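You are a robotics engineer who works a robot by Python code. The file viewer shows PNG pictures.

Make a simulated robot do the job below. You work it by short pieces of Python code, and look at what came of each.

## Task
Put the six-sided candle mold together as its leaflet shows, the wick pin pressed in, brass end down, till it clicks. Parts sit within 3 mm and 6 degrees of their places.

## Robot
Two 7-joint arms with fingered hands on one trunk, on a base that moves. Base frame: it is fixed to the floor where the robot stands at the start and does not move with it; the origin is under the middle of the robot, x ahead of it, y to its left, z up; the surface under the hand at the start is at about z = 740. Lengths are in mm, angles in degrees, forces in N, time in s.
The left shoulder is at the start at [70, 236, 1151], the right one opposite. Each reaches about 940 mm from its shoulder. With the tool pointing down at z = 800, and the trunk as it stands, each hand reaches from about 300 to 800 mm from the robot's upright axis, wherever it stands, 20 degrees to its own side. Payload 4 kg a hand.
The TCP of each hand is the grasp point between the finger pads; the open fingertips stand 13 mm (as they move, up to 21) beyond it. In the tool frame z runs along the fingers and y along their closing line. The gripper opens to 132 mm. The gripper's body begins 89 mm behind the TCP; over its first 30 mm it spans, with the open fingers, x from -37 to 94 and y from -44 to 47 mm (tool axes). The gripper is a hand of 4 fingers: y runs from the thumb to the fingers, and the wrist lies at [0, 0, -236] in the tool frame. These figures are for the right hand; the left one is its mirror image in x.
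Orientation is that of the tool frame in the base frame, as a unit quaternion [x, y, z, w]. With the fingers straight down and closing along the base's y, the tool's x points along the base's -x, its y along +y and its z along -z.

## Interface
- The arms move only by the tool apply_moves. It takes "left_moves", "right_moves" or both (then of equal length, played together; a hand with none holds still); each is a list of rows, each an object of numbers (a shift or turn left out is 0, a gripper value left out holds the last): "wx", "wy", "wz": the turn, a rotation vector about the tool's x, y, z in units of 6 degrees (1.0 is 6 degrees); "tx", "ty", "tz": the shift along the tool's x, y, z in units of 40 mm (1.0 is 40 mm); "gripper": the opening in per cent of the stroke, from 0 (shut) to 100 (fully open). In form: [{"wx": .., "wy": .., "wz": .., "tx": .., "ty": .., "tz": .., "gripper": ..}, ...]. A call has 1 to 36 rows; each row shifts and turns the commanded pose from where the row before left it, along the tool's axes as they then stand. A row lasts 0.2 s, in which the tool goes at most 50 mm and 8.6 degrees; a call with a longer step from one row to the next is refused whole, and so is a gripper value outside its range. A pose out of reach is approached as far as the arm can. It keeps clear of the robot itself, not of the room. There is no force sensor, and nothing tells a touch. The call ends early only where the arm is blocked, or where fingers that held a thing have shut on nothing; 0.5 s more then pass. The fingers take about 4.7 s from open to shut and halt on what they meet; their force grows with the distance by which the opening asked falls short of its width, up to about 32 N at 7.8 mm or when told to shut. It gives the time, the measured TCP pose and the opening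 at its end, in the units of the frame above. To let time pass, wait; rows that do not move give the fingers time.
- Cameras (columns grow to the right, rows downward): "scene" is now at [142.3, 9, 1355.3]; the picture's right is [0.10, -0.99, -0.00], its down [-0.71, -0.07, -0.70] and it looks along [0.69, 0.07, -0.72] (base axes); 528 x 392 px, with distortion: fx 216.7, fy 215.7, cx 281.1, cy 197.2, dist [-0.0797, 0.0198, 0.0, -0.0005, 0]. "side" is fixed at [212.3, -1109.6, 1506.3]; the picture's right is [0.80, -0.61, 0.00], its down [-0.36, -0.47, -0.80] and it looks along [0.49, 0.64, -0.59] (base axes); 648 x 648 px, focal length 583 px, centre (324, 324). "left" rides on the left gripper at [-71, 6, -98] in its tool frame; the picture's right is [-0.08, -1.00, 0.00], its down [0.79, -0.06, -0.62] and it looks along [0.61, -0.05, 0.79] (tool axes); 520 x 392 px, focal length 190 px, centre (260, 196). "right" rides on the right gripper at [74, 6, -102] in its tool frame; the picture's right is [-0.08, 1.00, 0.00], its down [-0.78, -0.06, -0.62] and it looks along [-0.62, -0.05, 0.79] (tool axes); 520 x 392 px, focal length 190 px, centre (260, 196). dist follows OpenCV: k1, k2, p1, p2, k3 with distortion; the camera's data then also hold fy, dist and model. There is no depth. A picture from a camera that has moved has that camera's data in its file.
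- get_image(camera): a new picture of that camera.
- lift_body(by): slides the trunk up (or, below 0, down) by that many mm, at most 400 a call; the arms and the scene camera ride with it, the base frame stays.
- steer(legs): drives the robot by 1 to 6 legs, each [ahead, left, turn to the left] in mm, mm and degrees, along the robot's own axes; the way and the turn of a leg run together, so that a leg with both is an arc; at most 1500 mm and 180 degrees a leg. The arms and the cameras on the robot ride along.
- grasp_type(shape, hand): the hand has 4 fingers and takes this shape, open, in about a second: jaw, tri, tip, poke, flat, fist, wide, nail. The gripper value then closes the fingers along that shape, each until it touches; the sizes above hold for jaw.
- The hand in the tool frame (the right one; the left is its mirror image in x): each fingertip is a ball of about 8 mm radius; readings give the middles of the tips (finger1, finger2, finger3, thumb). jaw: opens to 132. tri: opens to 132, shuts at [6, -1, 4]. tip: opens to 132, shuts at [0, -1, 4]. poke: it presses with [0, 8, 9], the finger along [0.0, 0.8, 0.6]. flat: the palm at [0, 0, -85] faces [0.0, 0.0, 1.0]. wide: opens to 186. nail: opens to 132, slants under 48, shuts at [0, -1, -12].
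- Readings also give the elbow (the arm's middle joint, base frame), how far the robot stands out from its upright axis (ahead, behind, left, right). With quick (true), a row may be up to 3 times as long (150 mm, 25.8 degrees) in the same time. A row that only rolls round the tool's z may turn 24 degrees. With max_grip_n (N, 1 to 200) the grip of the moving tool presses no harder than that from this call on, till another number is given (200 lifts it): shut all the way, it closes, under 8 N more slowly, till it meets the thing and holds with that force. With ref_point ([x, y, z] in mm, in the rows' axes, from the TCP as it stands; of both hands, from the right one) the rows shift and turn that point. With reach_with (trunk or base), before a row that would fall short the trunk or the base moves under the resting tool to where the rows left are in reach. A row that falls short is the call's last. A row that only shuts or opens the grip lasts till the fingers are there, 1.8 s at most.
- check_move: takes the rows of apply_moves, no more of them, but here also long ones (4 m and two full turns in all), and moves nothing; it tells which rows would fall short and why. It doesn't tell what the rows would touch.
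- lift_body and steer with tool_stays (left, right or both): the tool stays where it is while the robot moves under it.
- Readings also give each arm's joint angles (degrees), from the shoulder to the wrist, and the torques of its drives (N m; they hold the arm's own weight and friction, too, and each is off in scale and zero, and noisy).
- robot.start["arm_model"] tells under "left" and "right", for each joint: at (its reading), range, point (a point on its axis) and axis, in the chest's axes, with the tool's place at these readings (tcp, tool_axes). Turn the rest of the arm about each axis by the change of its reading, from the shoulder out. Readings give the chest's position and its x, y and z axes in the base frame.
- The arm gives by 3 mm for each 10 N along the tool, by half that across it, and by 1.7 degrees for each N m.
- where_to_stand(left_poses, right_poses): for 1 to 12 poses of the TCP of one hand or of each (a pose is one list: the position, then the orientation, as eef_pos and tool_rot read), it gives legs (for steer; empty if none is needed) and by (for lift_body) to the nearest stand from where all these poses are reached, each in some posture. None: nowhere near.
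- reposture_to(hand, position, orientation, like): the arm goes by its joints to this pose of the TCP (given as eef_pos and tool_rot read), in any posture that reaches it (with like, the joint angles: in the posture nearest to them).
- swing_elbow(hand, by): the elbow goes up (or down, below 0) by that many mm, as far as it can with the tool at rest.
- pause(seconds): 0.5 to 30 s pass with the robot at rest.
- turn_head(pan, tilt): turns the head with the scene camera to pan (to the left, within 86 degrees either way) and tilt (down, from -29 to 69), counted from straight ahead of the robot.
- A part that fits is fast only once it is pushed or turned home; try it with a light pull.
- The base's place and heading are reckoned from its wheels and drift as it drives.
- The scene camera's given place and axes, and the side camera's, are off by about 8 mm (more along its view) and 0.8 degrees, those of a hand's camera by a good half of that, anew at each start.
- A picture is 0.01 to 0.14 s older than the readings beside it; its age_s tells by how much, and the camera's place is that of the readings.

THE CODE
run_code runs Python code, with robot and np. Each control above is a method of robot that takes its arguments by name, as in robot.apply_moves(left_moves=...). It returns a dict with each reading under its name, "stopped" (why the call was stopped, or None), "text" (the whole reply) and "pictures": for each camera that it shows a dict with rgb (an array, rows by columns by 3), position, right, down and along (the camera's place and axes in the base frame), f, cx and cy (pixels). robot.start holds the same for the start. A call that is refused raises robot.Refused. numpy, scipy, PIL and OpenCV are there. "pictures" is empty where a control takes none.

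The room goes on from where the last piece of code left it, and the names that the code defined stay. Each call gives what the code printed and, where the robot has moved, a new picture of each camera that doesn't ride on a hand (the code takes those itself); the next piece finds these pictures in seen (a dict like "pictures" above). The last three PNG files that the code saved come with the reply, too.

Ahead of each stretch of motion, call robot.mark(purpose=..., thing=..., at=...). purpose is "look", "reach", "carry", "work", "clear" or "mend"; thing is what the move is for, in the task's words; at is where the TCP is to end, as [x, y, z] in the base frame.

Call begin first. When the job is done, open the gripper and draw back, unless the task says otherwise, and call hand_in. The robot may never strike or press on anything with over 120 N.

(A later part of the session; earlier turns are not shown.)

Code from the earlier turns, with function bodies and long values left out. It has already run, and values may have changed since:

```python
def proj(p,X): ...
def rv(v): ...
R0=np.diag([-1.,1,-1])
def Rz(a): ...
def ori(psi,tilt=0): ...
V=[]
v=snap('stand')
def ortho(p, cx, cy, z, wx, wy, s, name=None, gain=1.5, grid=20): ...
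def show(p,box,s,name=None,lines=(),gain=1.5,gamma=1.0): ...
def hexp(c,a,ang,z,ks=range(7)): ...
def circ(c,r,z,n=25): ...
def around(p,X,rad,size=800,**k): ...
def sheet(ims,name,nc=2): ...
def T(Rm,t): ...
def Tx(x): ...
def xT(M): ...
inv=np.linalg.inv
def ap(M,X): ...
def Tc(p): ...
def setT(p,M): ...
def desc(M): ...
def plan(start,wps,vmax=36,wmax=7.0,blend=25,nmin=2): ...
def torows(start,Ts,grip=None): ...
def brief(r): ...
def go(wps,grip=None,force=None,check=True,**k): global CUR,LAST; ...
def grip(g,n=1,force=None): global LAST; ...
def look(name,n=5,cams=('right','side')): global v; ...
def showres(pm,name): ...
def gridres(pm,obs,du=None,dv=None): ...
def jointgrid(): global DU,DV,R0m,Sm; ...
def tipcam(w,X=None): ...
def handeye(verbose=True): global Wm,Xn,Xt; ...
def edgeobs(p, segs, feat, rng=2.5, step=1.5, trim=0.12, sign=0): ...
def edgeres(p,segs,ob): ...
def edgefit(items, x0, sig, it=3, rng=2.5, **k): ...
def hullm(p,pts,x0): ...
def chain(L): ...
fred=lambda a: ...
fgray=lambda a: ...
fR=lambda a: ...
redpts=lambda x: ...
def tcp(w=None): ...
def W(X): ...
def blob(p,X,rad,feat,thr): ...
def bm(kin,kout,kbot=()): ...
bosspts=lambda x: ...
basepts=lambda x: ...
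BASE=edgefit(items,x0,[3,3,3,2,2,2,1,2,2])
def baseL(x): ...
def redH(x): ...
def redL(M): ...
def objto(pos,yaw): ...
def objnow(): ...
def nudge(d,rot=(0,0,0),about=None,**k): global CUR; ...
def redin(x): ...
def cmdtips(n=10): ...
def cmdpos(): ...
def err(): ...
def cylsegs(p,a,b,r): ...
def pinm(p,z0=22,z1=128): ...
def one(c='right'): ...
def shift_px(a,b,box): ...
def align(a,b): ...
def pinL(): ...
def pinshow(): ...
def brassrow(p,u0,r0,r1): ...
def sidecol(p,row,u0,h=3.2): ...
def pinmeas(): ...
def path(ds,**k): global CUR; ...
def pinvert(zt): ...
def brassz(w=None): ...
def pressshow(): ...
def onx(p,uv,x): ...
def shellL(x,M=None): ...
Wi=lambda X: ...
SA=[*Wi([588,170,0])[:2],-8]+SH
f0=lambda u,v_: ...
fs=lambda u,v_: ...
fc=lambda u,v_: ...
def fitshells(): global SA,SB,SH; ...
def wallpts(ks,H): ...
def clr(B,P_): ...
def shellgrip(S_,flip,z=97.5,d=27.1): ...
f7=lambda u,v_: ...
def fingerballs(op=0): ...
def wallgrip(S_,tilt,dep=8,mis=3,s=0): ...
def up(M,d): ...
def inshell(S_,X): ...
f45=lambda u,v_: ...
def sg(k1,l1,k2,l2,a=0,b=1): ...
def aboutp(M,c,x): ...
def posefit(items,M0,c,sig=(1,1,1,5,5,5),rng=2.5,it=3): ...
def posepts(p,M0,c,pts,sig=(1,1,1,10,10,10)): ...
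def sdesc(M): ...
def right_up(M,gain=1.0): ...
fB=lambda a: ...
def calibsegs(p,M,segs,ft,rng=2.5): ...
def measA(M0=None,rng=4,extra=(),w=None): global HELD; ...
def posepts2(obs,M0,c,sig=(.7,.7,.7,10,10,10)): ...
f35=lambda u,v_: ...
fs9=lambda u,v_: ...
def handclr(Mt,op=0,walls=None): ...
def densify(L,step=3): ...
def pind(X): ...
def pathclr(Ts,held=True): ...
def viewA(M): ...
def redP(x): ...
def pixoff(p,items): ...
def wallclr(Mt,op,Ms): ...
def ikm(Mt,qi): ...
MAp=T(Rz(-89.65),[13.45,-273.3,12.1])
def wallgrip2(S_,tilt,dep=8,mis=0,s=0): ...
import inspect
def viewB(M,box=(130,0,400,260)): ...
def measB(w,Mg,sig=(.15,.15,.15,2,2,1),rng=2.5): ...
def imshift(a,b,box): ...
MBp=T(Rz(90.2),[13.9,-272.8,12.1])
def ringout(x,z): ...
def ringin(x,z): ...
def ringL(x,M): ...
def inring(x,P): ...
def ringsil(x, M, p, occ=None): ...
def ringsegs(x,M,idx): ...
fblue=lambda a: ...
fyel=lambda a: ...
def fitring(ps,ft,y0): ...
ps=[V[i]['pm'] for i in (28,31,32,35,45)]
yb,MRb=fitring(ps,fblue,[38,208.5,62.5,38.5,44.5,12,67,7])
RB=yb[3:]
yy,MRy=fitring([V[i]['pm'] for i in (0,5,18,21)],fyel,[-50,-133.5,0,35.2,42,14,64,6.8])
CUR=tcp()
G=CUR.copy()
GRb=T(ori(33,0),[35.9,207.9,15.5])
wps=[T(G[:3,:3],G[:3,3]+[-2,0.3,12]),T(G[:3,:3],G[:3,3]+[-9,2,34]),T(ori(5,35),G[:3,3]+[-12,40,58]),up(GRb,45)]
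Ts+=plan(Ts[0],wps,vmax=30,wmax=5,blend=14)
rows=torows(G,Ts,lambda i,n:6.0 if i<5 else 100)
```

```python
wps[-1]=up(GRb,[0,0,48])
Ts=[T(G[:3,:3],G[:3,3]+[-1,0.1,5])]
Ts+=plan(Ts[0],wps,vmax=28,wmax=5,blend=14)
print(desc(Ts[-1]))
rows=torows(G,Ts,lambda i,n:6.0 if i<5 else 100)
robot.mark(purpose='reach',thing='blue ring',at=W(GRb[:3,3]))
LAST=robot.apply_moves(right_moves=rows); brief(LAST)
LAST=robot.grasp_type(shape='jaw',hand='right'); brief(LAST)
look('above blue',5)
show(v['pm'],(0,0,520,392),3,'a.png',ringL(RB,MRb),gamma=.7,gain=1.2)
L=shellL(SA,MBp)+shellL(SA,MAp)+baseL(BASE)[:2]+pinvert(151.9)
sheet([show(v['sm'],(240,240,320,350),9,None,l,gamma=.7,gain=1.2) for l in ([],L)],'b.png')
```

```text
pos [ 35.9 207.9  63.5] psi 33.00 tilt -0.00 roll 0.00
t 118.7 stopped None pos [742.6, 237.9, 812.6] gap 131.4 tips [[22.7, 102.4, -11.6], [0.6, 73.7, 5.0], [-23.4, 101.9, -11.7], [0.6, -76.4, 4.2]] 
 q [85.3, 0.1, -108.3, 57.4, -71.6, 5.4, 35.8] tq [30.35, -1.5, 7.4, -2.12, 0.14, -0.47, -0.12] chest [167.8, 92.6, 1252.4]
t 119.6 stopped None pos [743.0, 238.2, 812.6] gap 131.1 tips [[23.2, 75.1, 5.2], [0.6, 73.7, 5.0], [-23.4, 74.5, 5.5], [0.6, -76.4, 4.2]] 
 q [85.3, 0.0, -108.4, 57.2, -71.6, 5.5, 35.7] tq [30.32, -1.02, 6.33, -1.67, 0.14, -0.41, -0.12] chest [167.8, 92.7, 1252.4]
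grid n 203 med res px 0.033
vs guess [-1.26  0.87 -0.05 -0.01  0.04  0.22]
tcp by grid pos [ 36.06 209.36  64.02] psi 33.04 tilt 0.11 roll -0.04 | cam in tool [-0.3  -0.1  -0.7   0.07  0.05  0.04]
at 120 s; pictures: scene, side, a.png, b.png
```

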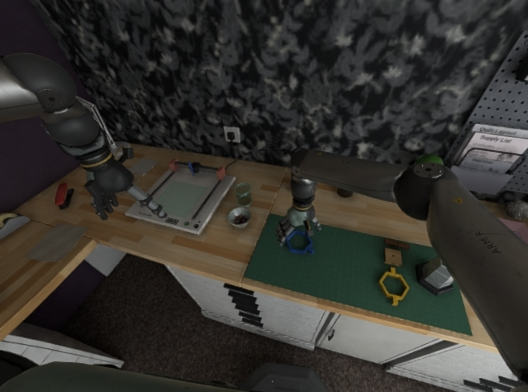

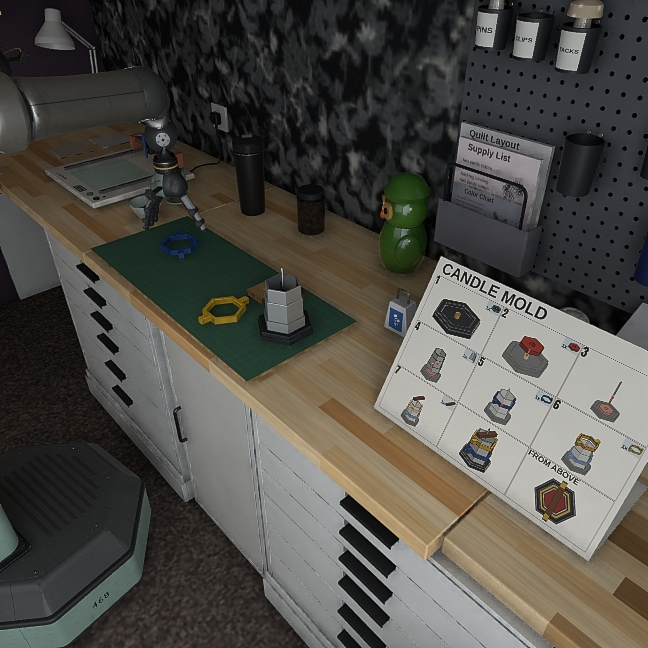

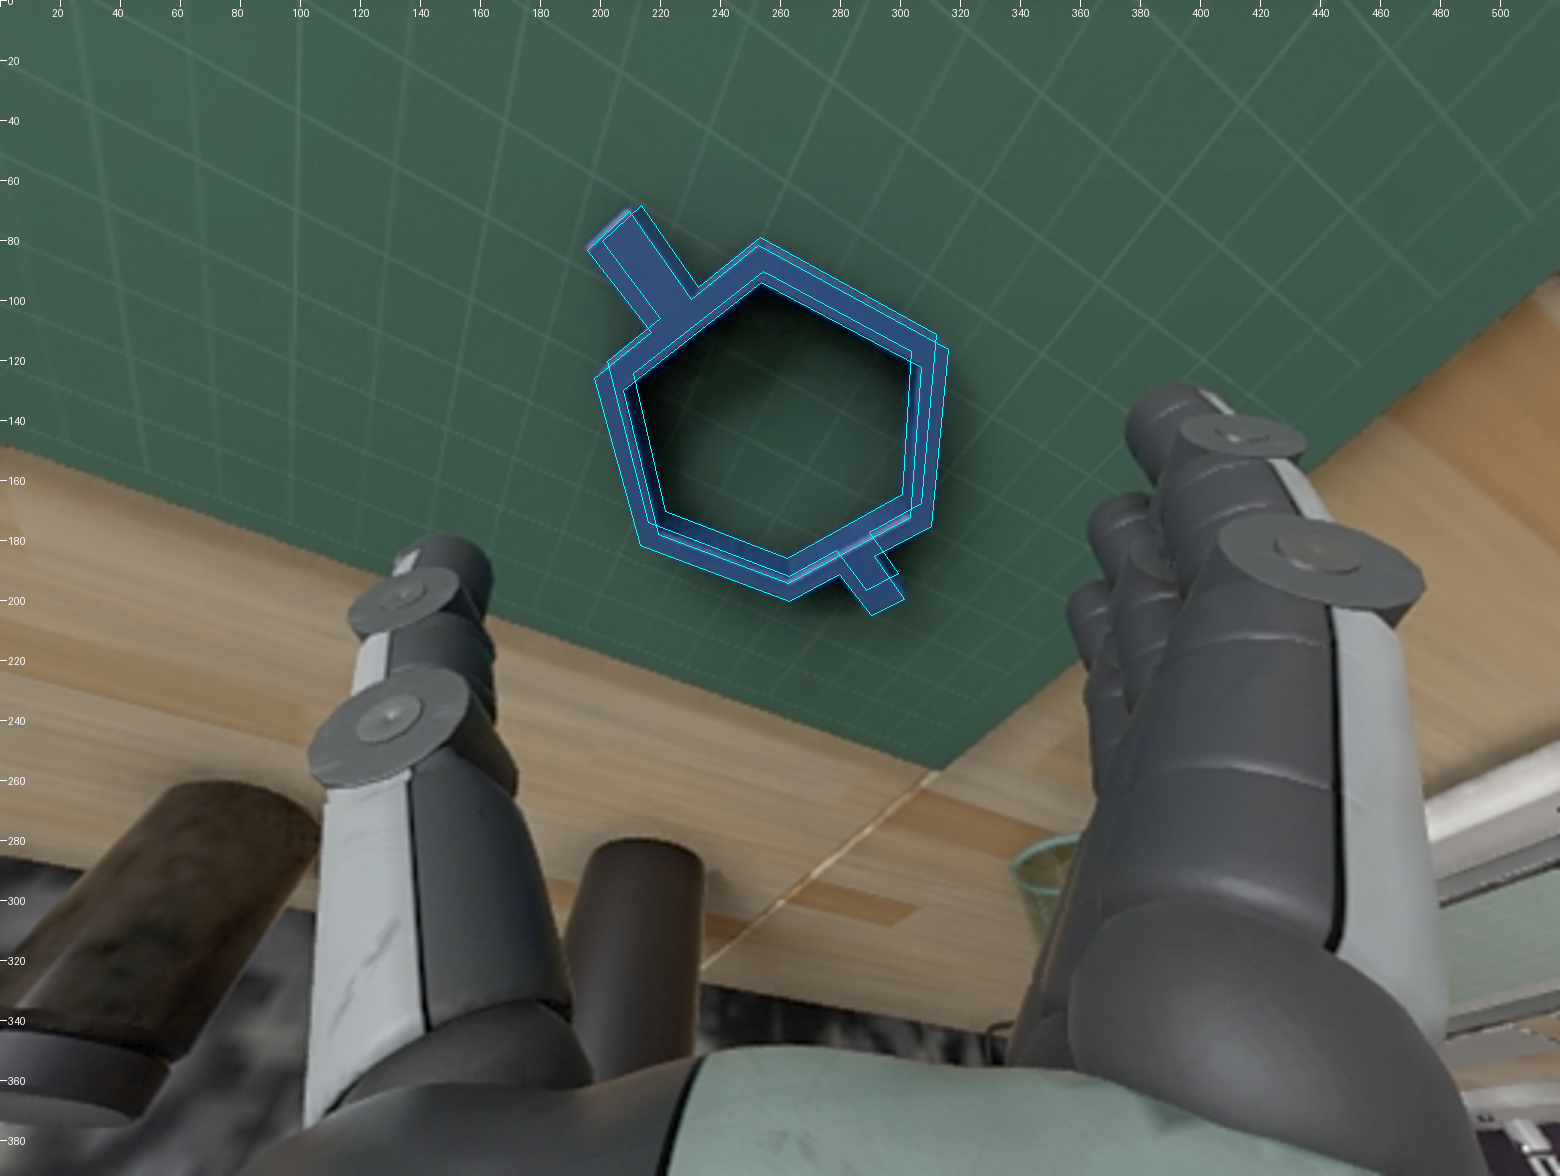

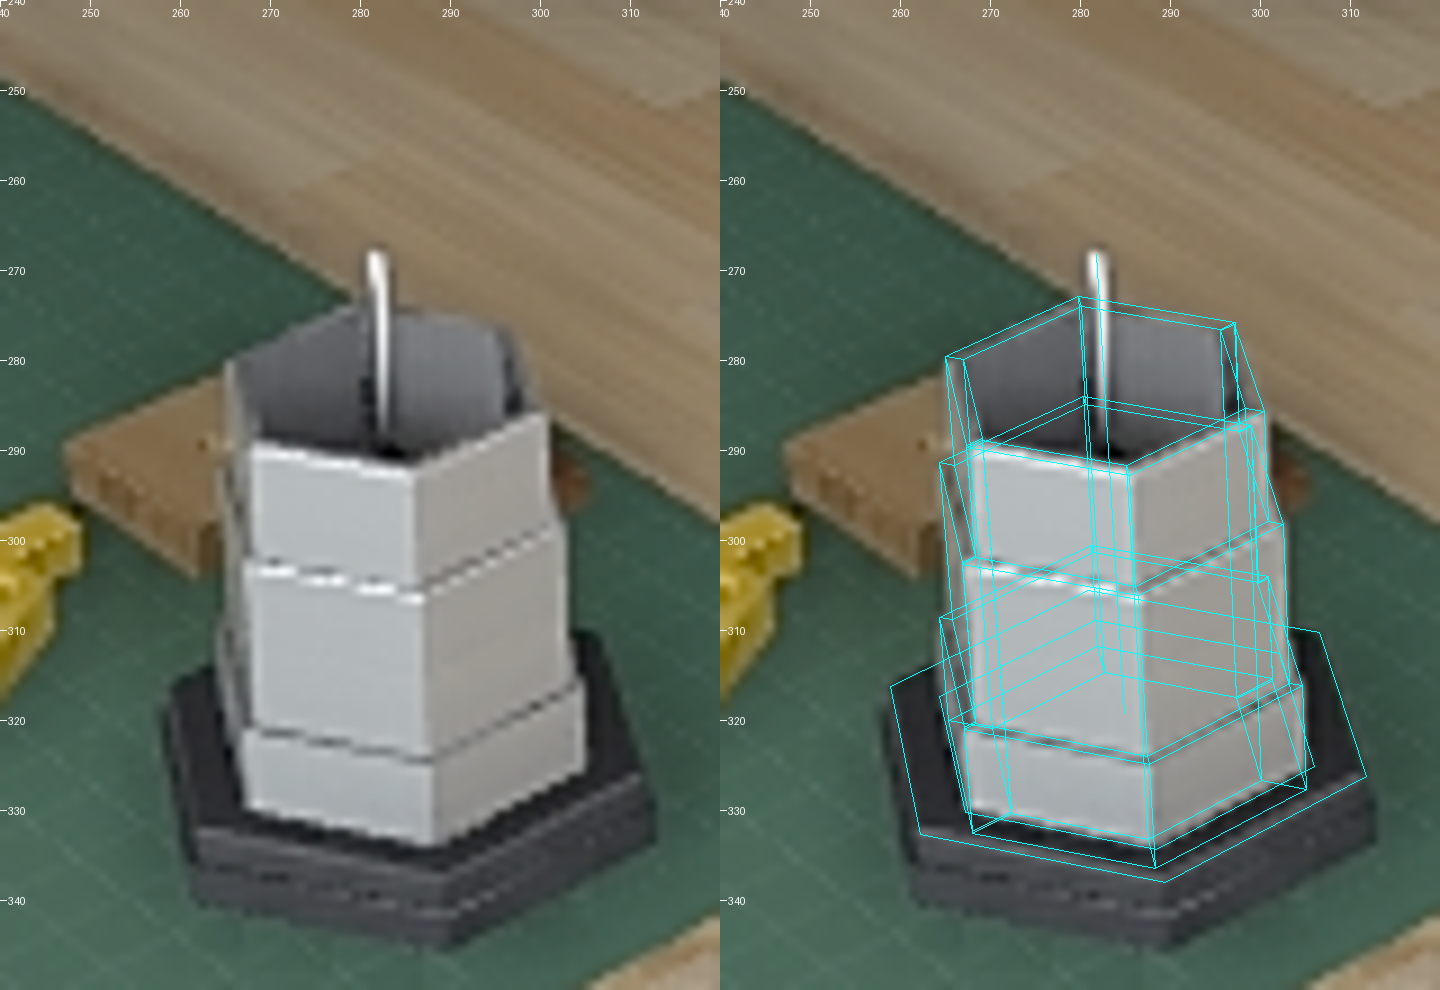

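```python
VRb0=v
yb,MRb=fitring([V[i]['pm'] for i in (28,31,32,35,45)]+[v['pm']]*2,fblue,yb); RB=yb[3:]
GRb=T(ori(yb[2]-30,0),[yb[0],yb[1],15.3])
CUR=tcp(); go([GRb],grip=78,check=False,vmax=9)
look('at blue',5)
print('ring in tool',xT(inv(tcp())@MRb@T(Rz(-30)@R0,[0,0,0])))
show(v['pm'],(100,40,440,300),4,'a.png',ringL(RB,MRb),gamma=.7,gain=1.2)
```

```text
edge n [105, 105, 226, 215, 156, 293, 293] med 0.134 x [ 35.97 207.9   63.12  38.31  45.02  13.95  66.65   6.78]
edge n [105, 104, 226, 215, 156, 293, 293] med 0.134 x [ 35.97 207.9   63.12  38.31  45.02  13.94  66.65   6.78]
t 121.6 stopped None pos [743.7, 234.7, 762.3] gap 101.9 tips [[23.3, 58.7, 5.7], [-0.3, 59.1, 4.3], [-23.5, 58.9, 5.2], [0.0, -61.5, 3.1]] 
 q [80.3, -2.3, -111.0, 50.8, -67.7, 4.9, 32.6] tq [29.11, -2.19, 6.23, -1.48, 0.12, -0.33, -0.21] chest [167.6, 92.8, 1252.5]
grid n 123 med res px 0.052
vs guess [ 1.01  1.76  0.39 -0.08 -0.06 -0.12]
tcp by grid pos [ 35.6  206.67  14.25] psi 33.07 tilt -0.08 roll -0.05 | cam in tool [ 1.77  0.28 -0.35 -0.08  0.06  0.07]
ring in tool [-1.    0.83 14.25 -0.05 -0.08 -0.05]
at 122 s; pictures: scene, side, a.png
```

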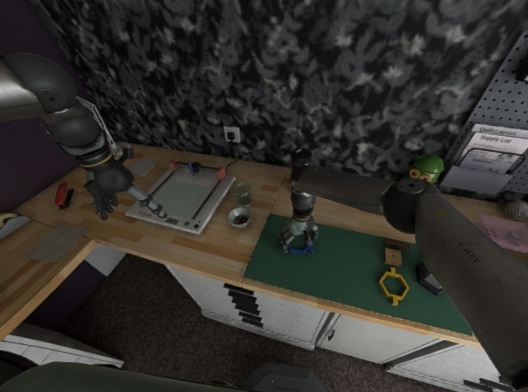

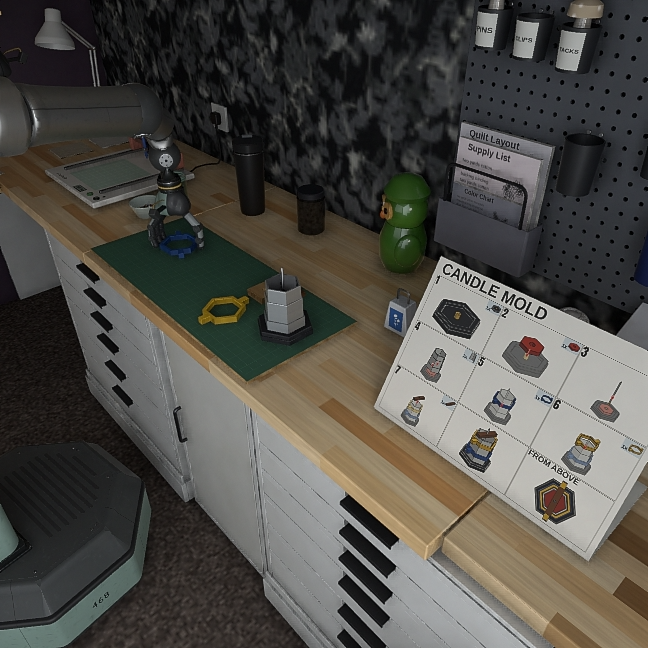

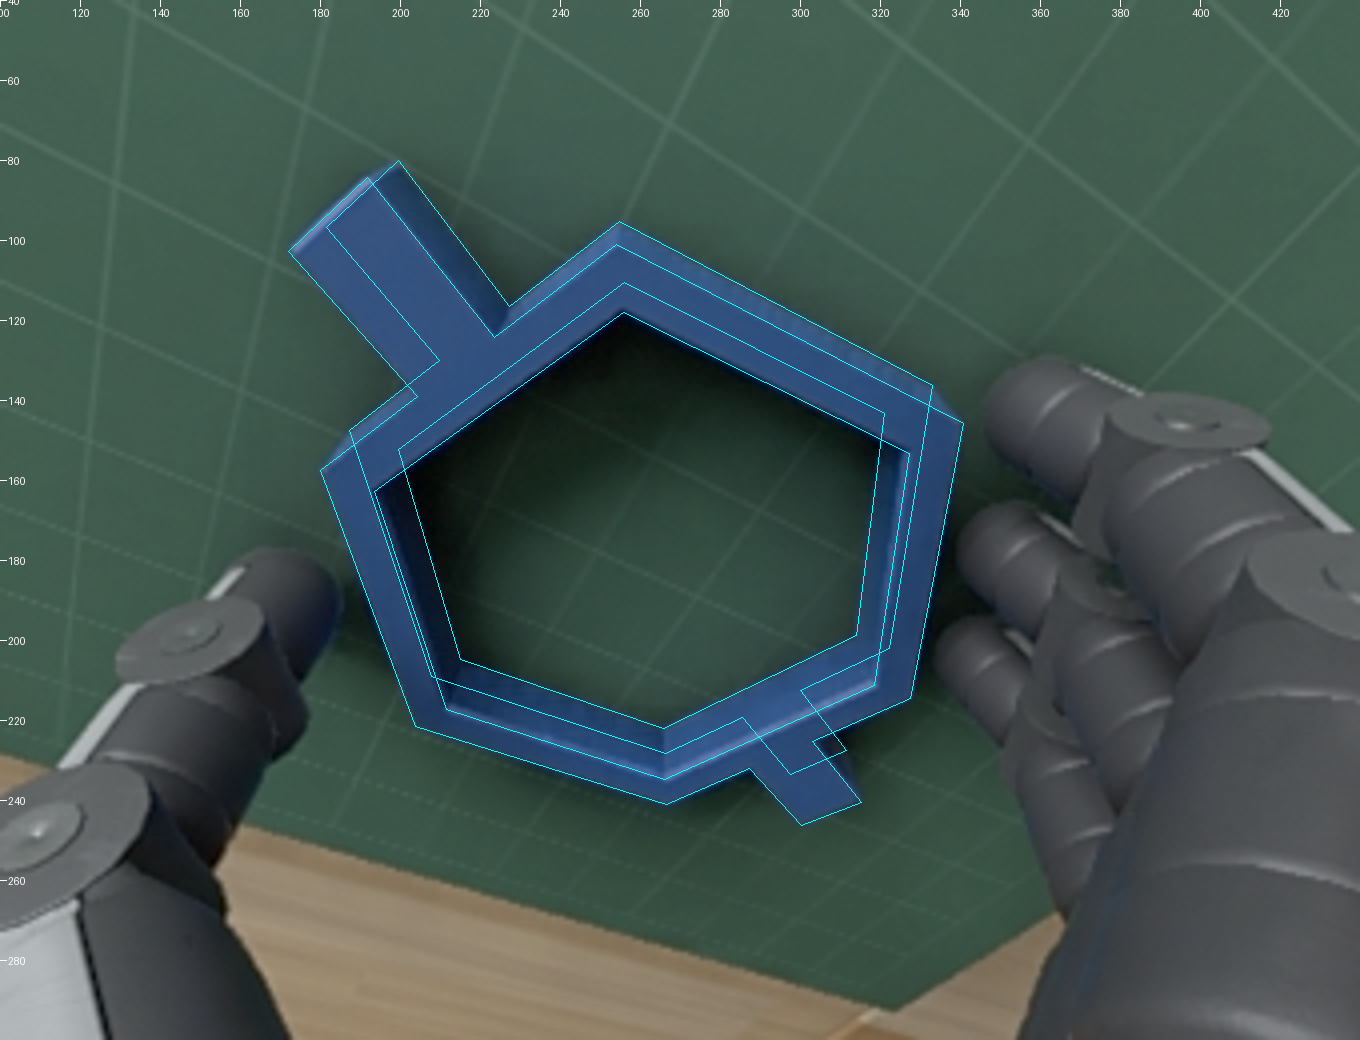

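```python
G=tcp(); VRb1=v
rows=torows(G,[T(G[:3,:3],G[:3,3]+[0.3,1.1,0.4])],0)+[{'gripper':0.}]
LAST=robot.apply_moves(right_moves=rows,max_grip_n=10); brief(LAST)
look('blue gripped',5)
def measR(x,M0,ft,w=None,occ=None,sig=(2,2,2,3,3,3),rng=3):
    w=w or v; M_=M0
    for r_ in (rng,1.5):
        idx=ringsil(x,M_,w['pm'],occ); M_=posefit([(w['pm'],ringsegs(x,np.eye(4),idx),ft)],M_,ap(M_,[0,0,7.]),sig=sig,rng=r_,it=3)
    print(sdesc(M_)); return M_
M=measR(RB,MRb,fblue); HELD=inv(tcp())@M
print('ring in tool',xT(HELD@T(Rz(-30)@R0,[0,0,0])))
show(v['pm'],(100,40,440,300),4,'a.png',ringL(RB,M),gamma=.7,gain=1.2)
```

```text
t 122.4 stopped None pos [743.9, 236.0, 762.2] gap 89.7 tips [[22.8, 51.1, 5.1], [0.2, 51.2, 5.8], [-23.2, 50.8, 5.7], [0.0, -56.3, 3.4]] 
 q [80.3, -2.6, -111.0, 50.4, -67.8, 5.0, 32.5] tq [29.84, -1.48, 5.6, -1.72, -0.06, -0.49, -0.17] chest [167.7, 92.7, 1252.4]
grid n 122 med res px 0.049
vs guess [ 0.4  -2.13 -1.86 -0.01  0.06  0.11]
tcp by grid pos [ 36.03 207.97  14.63] psi 33.08 tilt -0.06 roll -0.04 | cam in tool [-1.1  -0.54 -0.65  0.03  0.07  0.01]
edge n [370] med 0.118 x [ 0.6  -0.87 -0.12  0.25 -0.28  0.1 ]
edge n [370] med 0.12 x [-0.  0. -0. -0. -0.  0.]
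pos [ 36.6  207.06  -0.12] yaw 63.22 lean u -0.28 v -0.25
ring in tool [-0.   -1.07 14.75 -0.1  -0.43 -0.15]
at 122 s; pictures: scene, side, a.png
```

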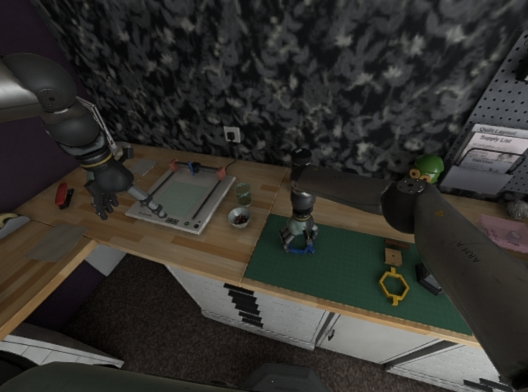

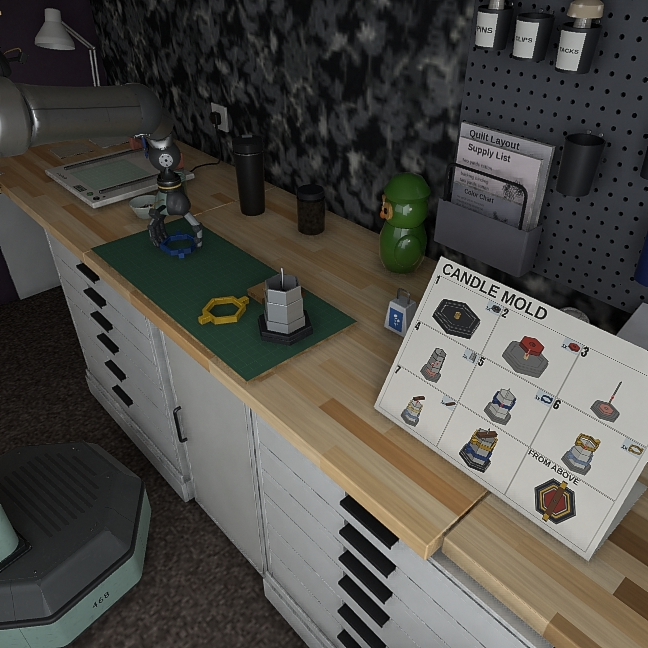

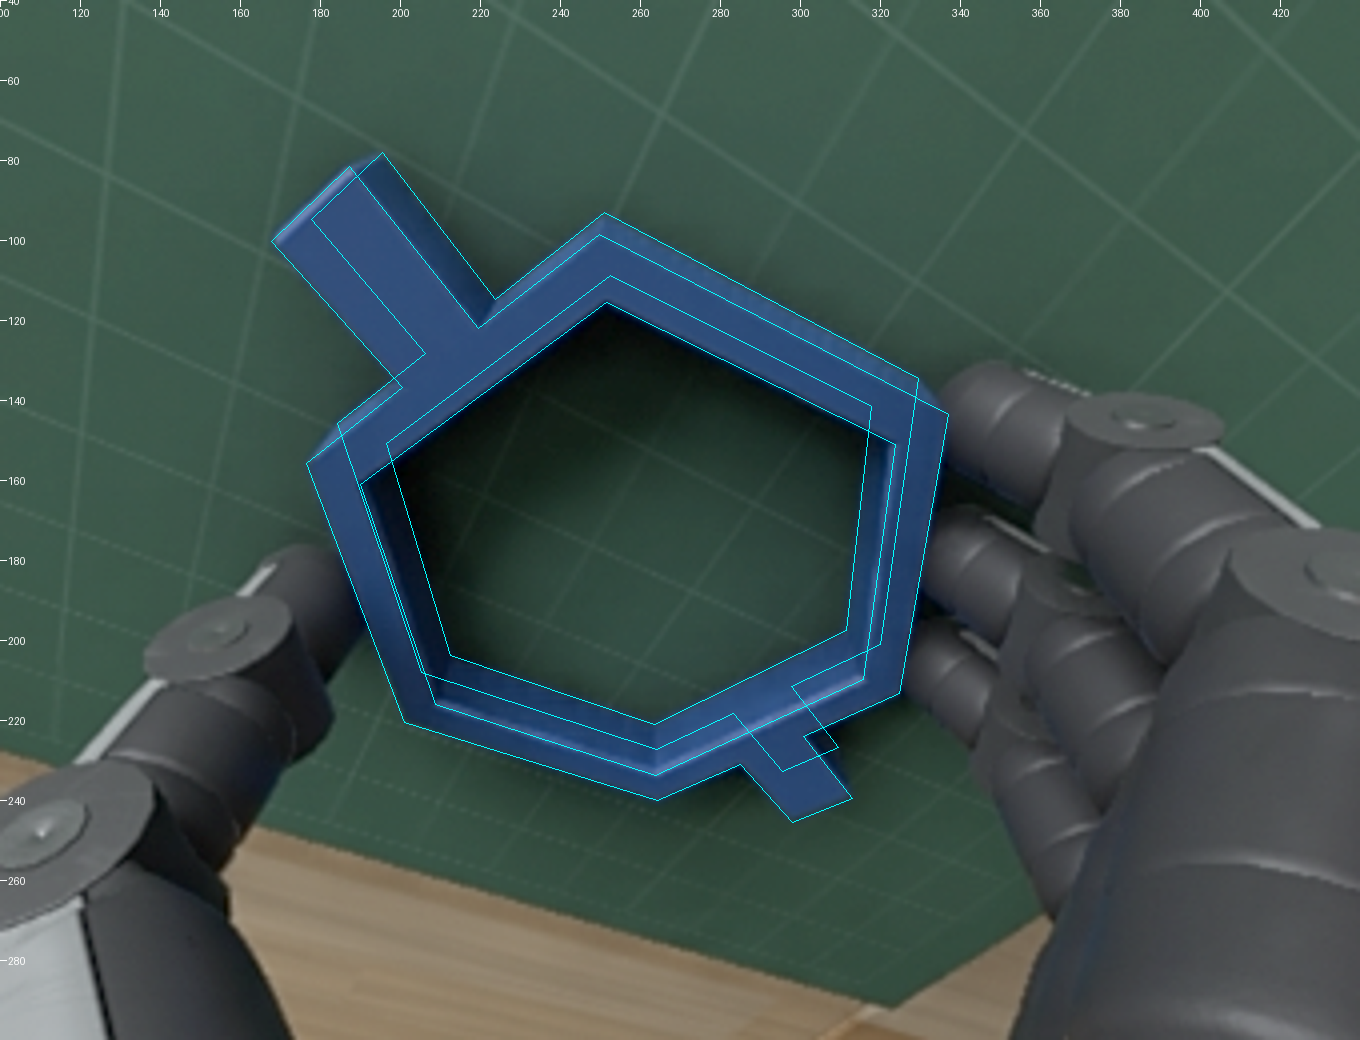

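```python
VRb2=v; MRb2=T(Rz(63.2),[36.6,207.06,0]); HELD=inv(tcp())@MRb2
CEN=np.array([13.7,-273.1])
CUR=tcp()
wps=[objto([36.6,205,35],63.2),objto([15,-160,170],88),objto([*CEN,170],90.3),objto([*CEN,130],90.3)]
Ts=plan(CUR,wps,vmax=30,wmax=5,blend=22)
print(np.array([xT(t@HELD)[:3] for t in Ts]).round(0)[-9:])
c=robot.check_move(right_moves=torows(CUR,Ts+[objto([*CEN,47],90.3)]))['text']; print(c[:200])
if c.startswith('every row'):
    robot.mark(purpose='carry',thing='blue ring',at=W(objto([*CEN,47],90.3)[:3,3]))
    go(wps,check=False,vmax=30,wmax=5,blend=22)
    look('blue over',5)
    M=measR(RB,tcp()@HELD,fblue); print('expected',sdesc(tcp()@HELD))
    SHL=shellL(SA,MBp)+shellL(SA,MAp)
    def viewR(x,M,box=(150,60,370,270)):
        L=ringL(x,M)+[l for s in (MAp,MBp) for l in shellL(SA,s)[1:8]]+baseL(BASE)[:2]+pinvert(151.9)
        sheet([show(v['pm'],box,4.2,None,l,gamma=.7,gain=1.2) for l in ([],L)],'a.png')
        sheet([show(v['sm'],(240,240,325,350),9,None,l,gamma=.7,gain=1.2) for l in ([],L)],'b.png')
    viewR(RB,M)
```

```text
[[  19.  -99.  147.]
 [  17. -126.  157.]
 [  16. -154.  167.]
 [  15. -182.  170.]
 [  14. -212.  170.]
 [  14. -241.  170.]
 [  14. -268.  164.]
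 [  14. -273.  142.]
 [  14. -273.  130.]]
every row is in reach
right fingertips at the last pose, as now bent (base frame): [[704.0, -245.0, 806.0], [714.0, -224.0, 806.0], [723.0, -203.0, 806.0], [810.0, -270.0, 808.0]]
t 127.8 stopped None pos [760.0, -244.3, 893.9] gap 82.1 tips [[23.1, 48.5, 5.8], [-0.2, 48.7, 4.2], [-23.4, 48.2, 4.4], [0.2, -54.6, 4.6]] 
 q [109.5, 66.2, -124.7, 93.8, -73.0, 6.3, -24.3] tq [18.58, -7.11, 9.37, -1.92, 0.03, -0.34, -0.08] chest [167.6, 91.1, 1249.8]
grid n 97 med res px 0.072
vs guess [-1.02  1.76  0.29  0.25 -0.02 -0.05]
tcp by grid pos [  14.07 -272.58  145.25] psi 60.20 tilt -0.57 roll -0.14 | cam in tool [ 0.81  0.57  0.13  0.08 -0.08  0.04]
edge n [376] med 0.272 x [ 0.6  -0.71 -0.27  0.81  0.36  0.1 ]
edge n [376] med 0.271 x [ 0.01  0.   -0.01  0.   -0.   -0.  ]
pos [  15.52 -273.87  130.34] yaw 90.42 lean u 0.52 v -0.32
expected pos [  14.95 -273.26  130.62] yaw 90.32 lean u 0.17 v 0.49
at 128 s; pictures: scene, side, a.png, b.png
```

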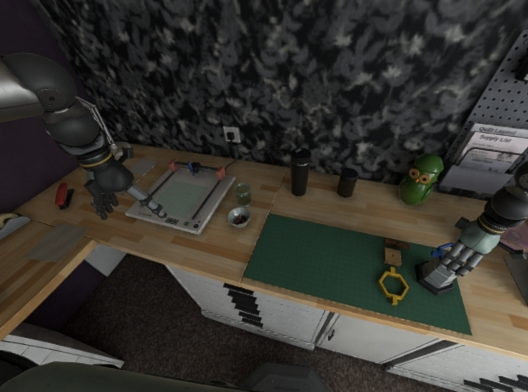

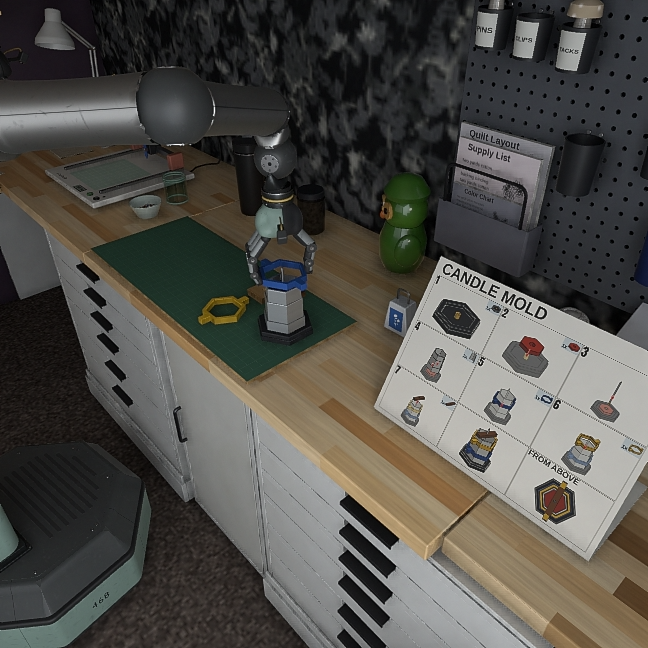

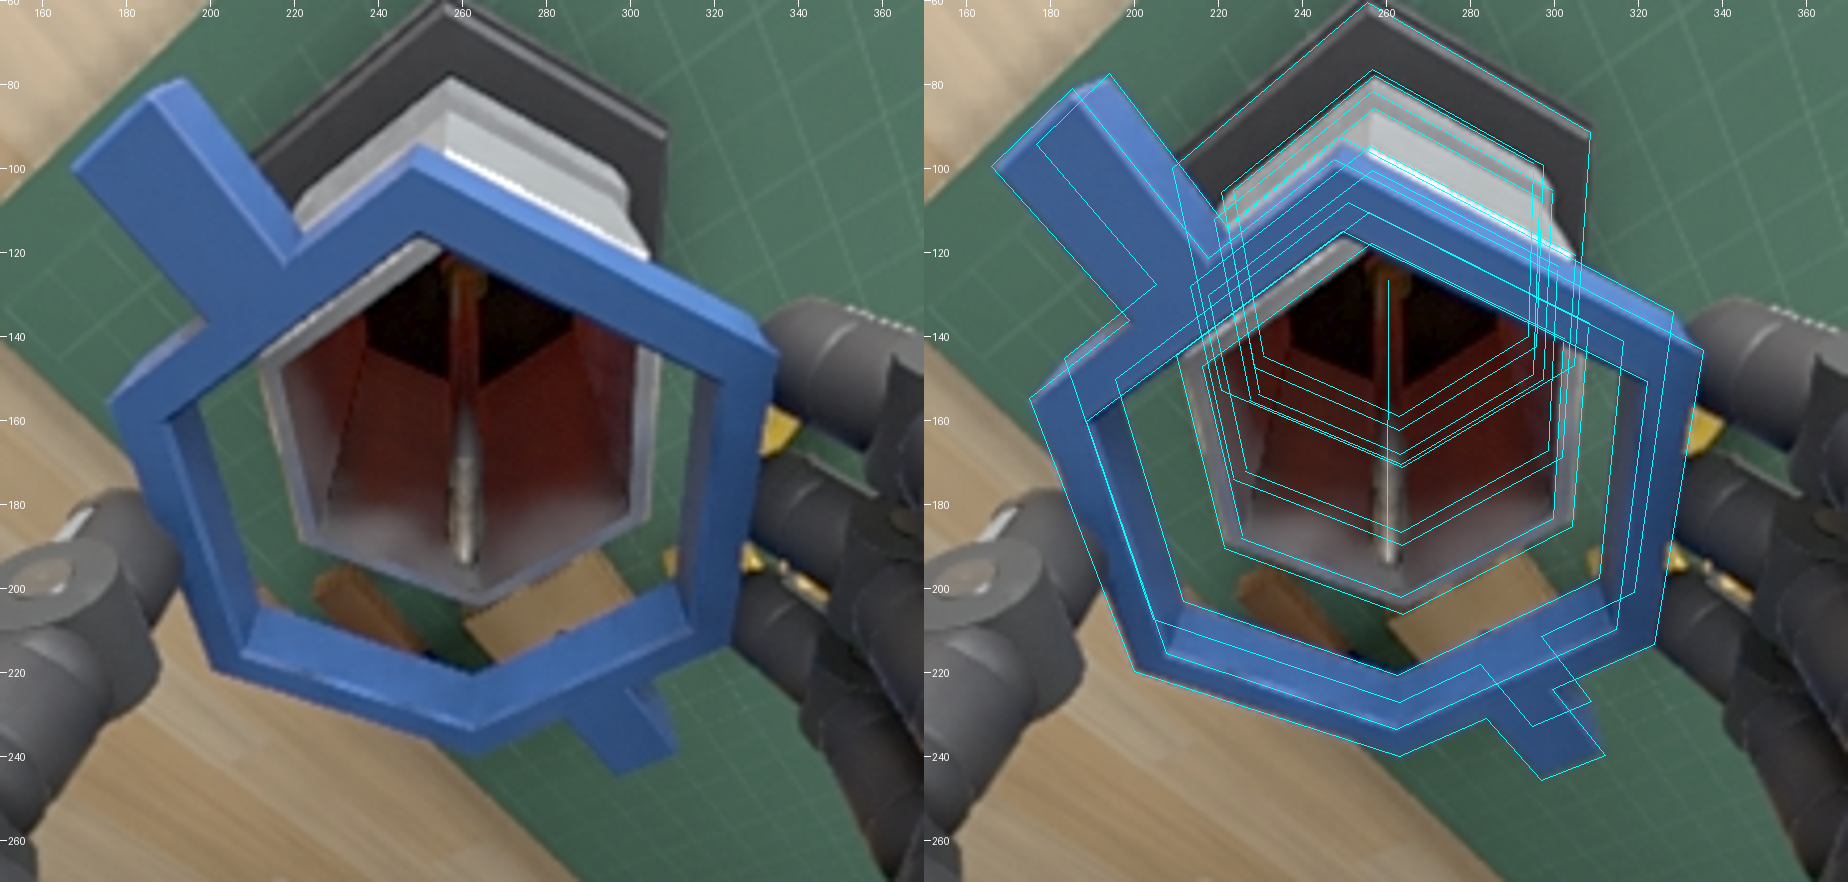

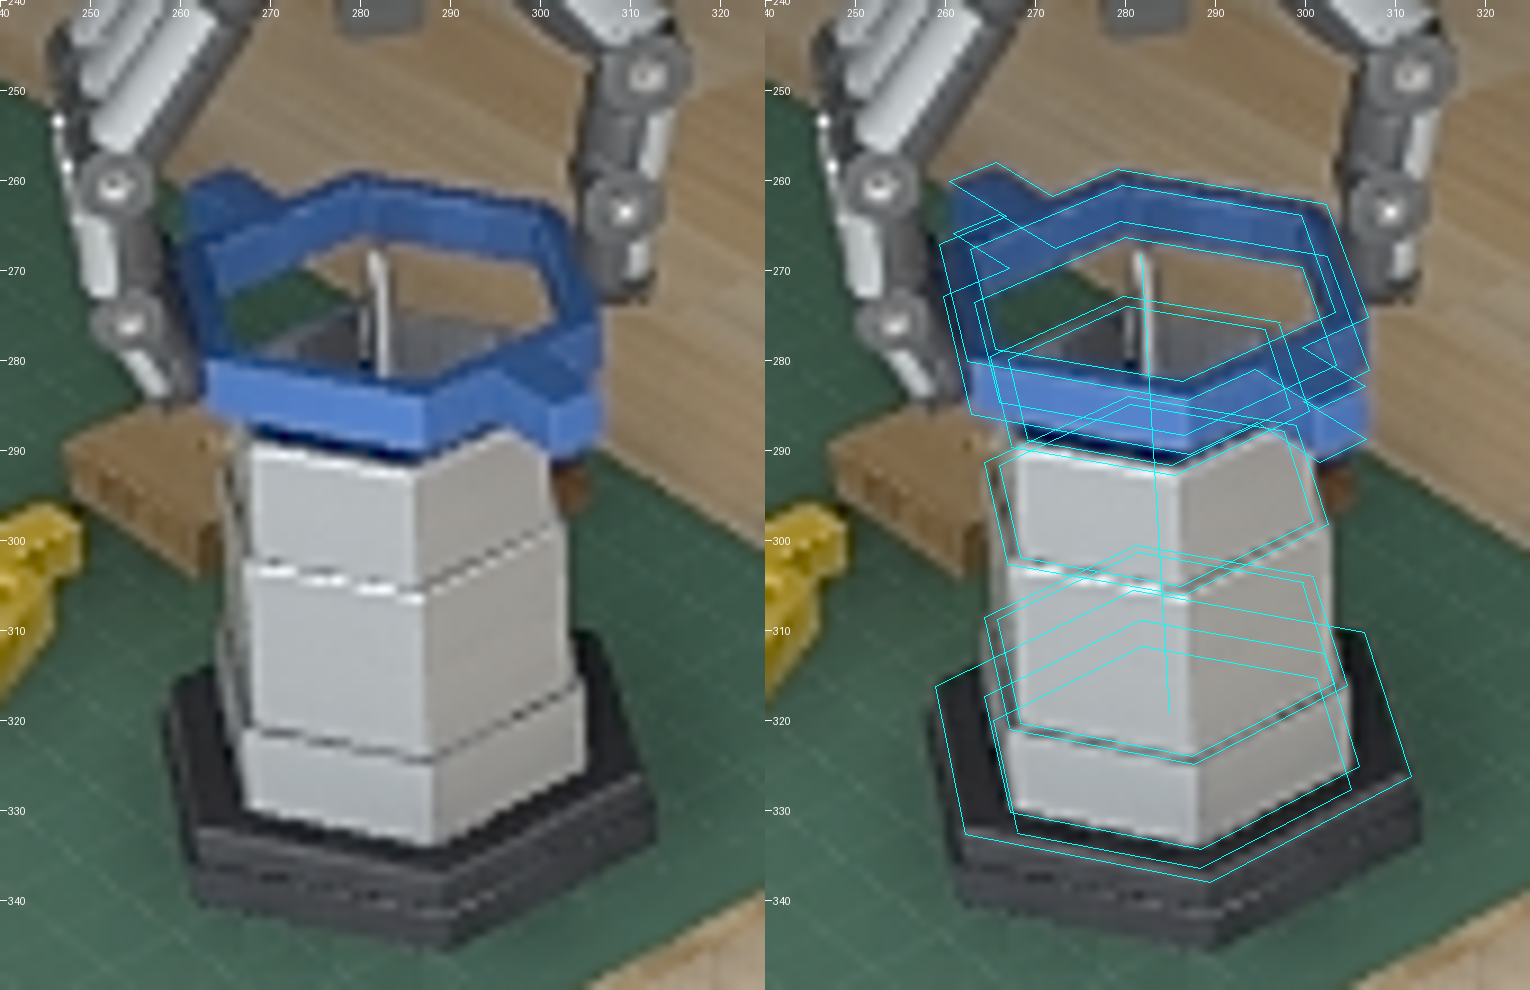

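```python
fblue2=lambda a:100*(a[...,2]-a[...,0])/(a.sum(-1)/3+25)
M=measR(RB,M,fblue2)
Ma=measR(RB,M,fblue)
x=(xT(M)+xT(Ma))/2; M=T(rv(np.radians(x[3:])),x[:3]); print(sdesc(M))
HELD=inv(tcp())@M; VRb3=v
def shelltop(w=None):
    w=w or v
    S=np.concatenate([ap(MAp,np.array([sg(2,2,3,2,.2,.9)])),ap(MBp,np.array([sg(0,2,1,2),sg(1,2,2,2),sg(2,2,3,2,.1,.8)]))])
    return edgefit([(w['pm'],lambda x:S+[x[0],x[1],0],fB)],[0,0],[2,2],rng=2)
shelltop()
CUR=tcp(); print(desc(objto([*CEN,92],90.3)))
go([objto([*CEN,121],90.3),objto([*CEN,92],90.3)],check=False,vmax=9,blend=3)
look('blue 92',5)
print('expected',sdesc(tcp()@HELD)); M=measR(RB,tcp()@HELD,fblue2); shelltop(); viewR(RB,tcp()@HELD); err()
```

```text
edge n [358] med 0.339 x [ 0.45  0.52 -0.61 -0.16  0.91 -0.2 ]
edge n [355] med 0.344 x [-0.   -0.    0.01 -0.02  0.01 -0.01]
pos [  15.85 -273.37  129.74] yaw 90.20 lean u 1.44 v -0.15
edge n [374] med 0.266 x [-0.44 -0.52  0.59  0.18 -0.94  0.22]
edge n [376] med 0.275 x [-0.01 -0.    0.03 -0.02  0.02 -0.01]
pos [  15.51 -273.87  130.35] yaw 90.41 lean u 0.52 v -0.31
pos [  15.68 -273.62  130.04] yaw 90.30 lean u 0.98 v -0.23
edge n [78] med 0.092 x [-0.86 -1.44]
pos [  11.83 -272.    107.17] psi 60.18 tilt -0.28 roll -1.11
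t 129.3 stopped None pos [756.4, -244.9, 856.3] gap 82.1 tips [[23.1, 48.5, 5.8], [-0.2, 48.7, 4.2], [-23.4, 48.2, 4.4], [0.2, -54.6, 4.6]] 
 q [104.7, 66.6, -125.0, 93.7, -67.3, 3.7, -24.2] tq [19.91, -5.49, 8.57, -1.63, 0.1, -0.52, -0.15] chest [167.6, 91.0, 1249.8]
grid n 101 med res px 0.082
vs guess [ 0.83 -0.35  0.84 -0.14 -0.03 -0.07]
tcp by grid pos [  11.79 -272.8   108.08] psi 60.18 tilt 0.37 roll -0.95 | cam in tool [ 0.47 -1.31 -0.99 -0.06  0.06  0.09]
expected pos [  13.72 -273.73   92.91] yaw 90.30 lean u -0.19 v -0.65
edge n [269] med 0.299 x [ 0.02  0.24 -0.18 -0.6   0.11 -0.24]
edge n [270] med 0.284 x [ 0.02 -0.   -0.01  0.01 -0.06 -0.01]
pos [  13.75 -273.56   92.72] yaw 90.06 lean u -0.13 v -0.06
edge n [89] med 0.15 x [-1.22 -1.77]
actual-cmd [ 0.78 -0.2   0.93]
at 129 s; pictures: scene, side, a.png, b.png
```

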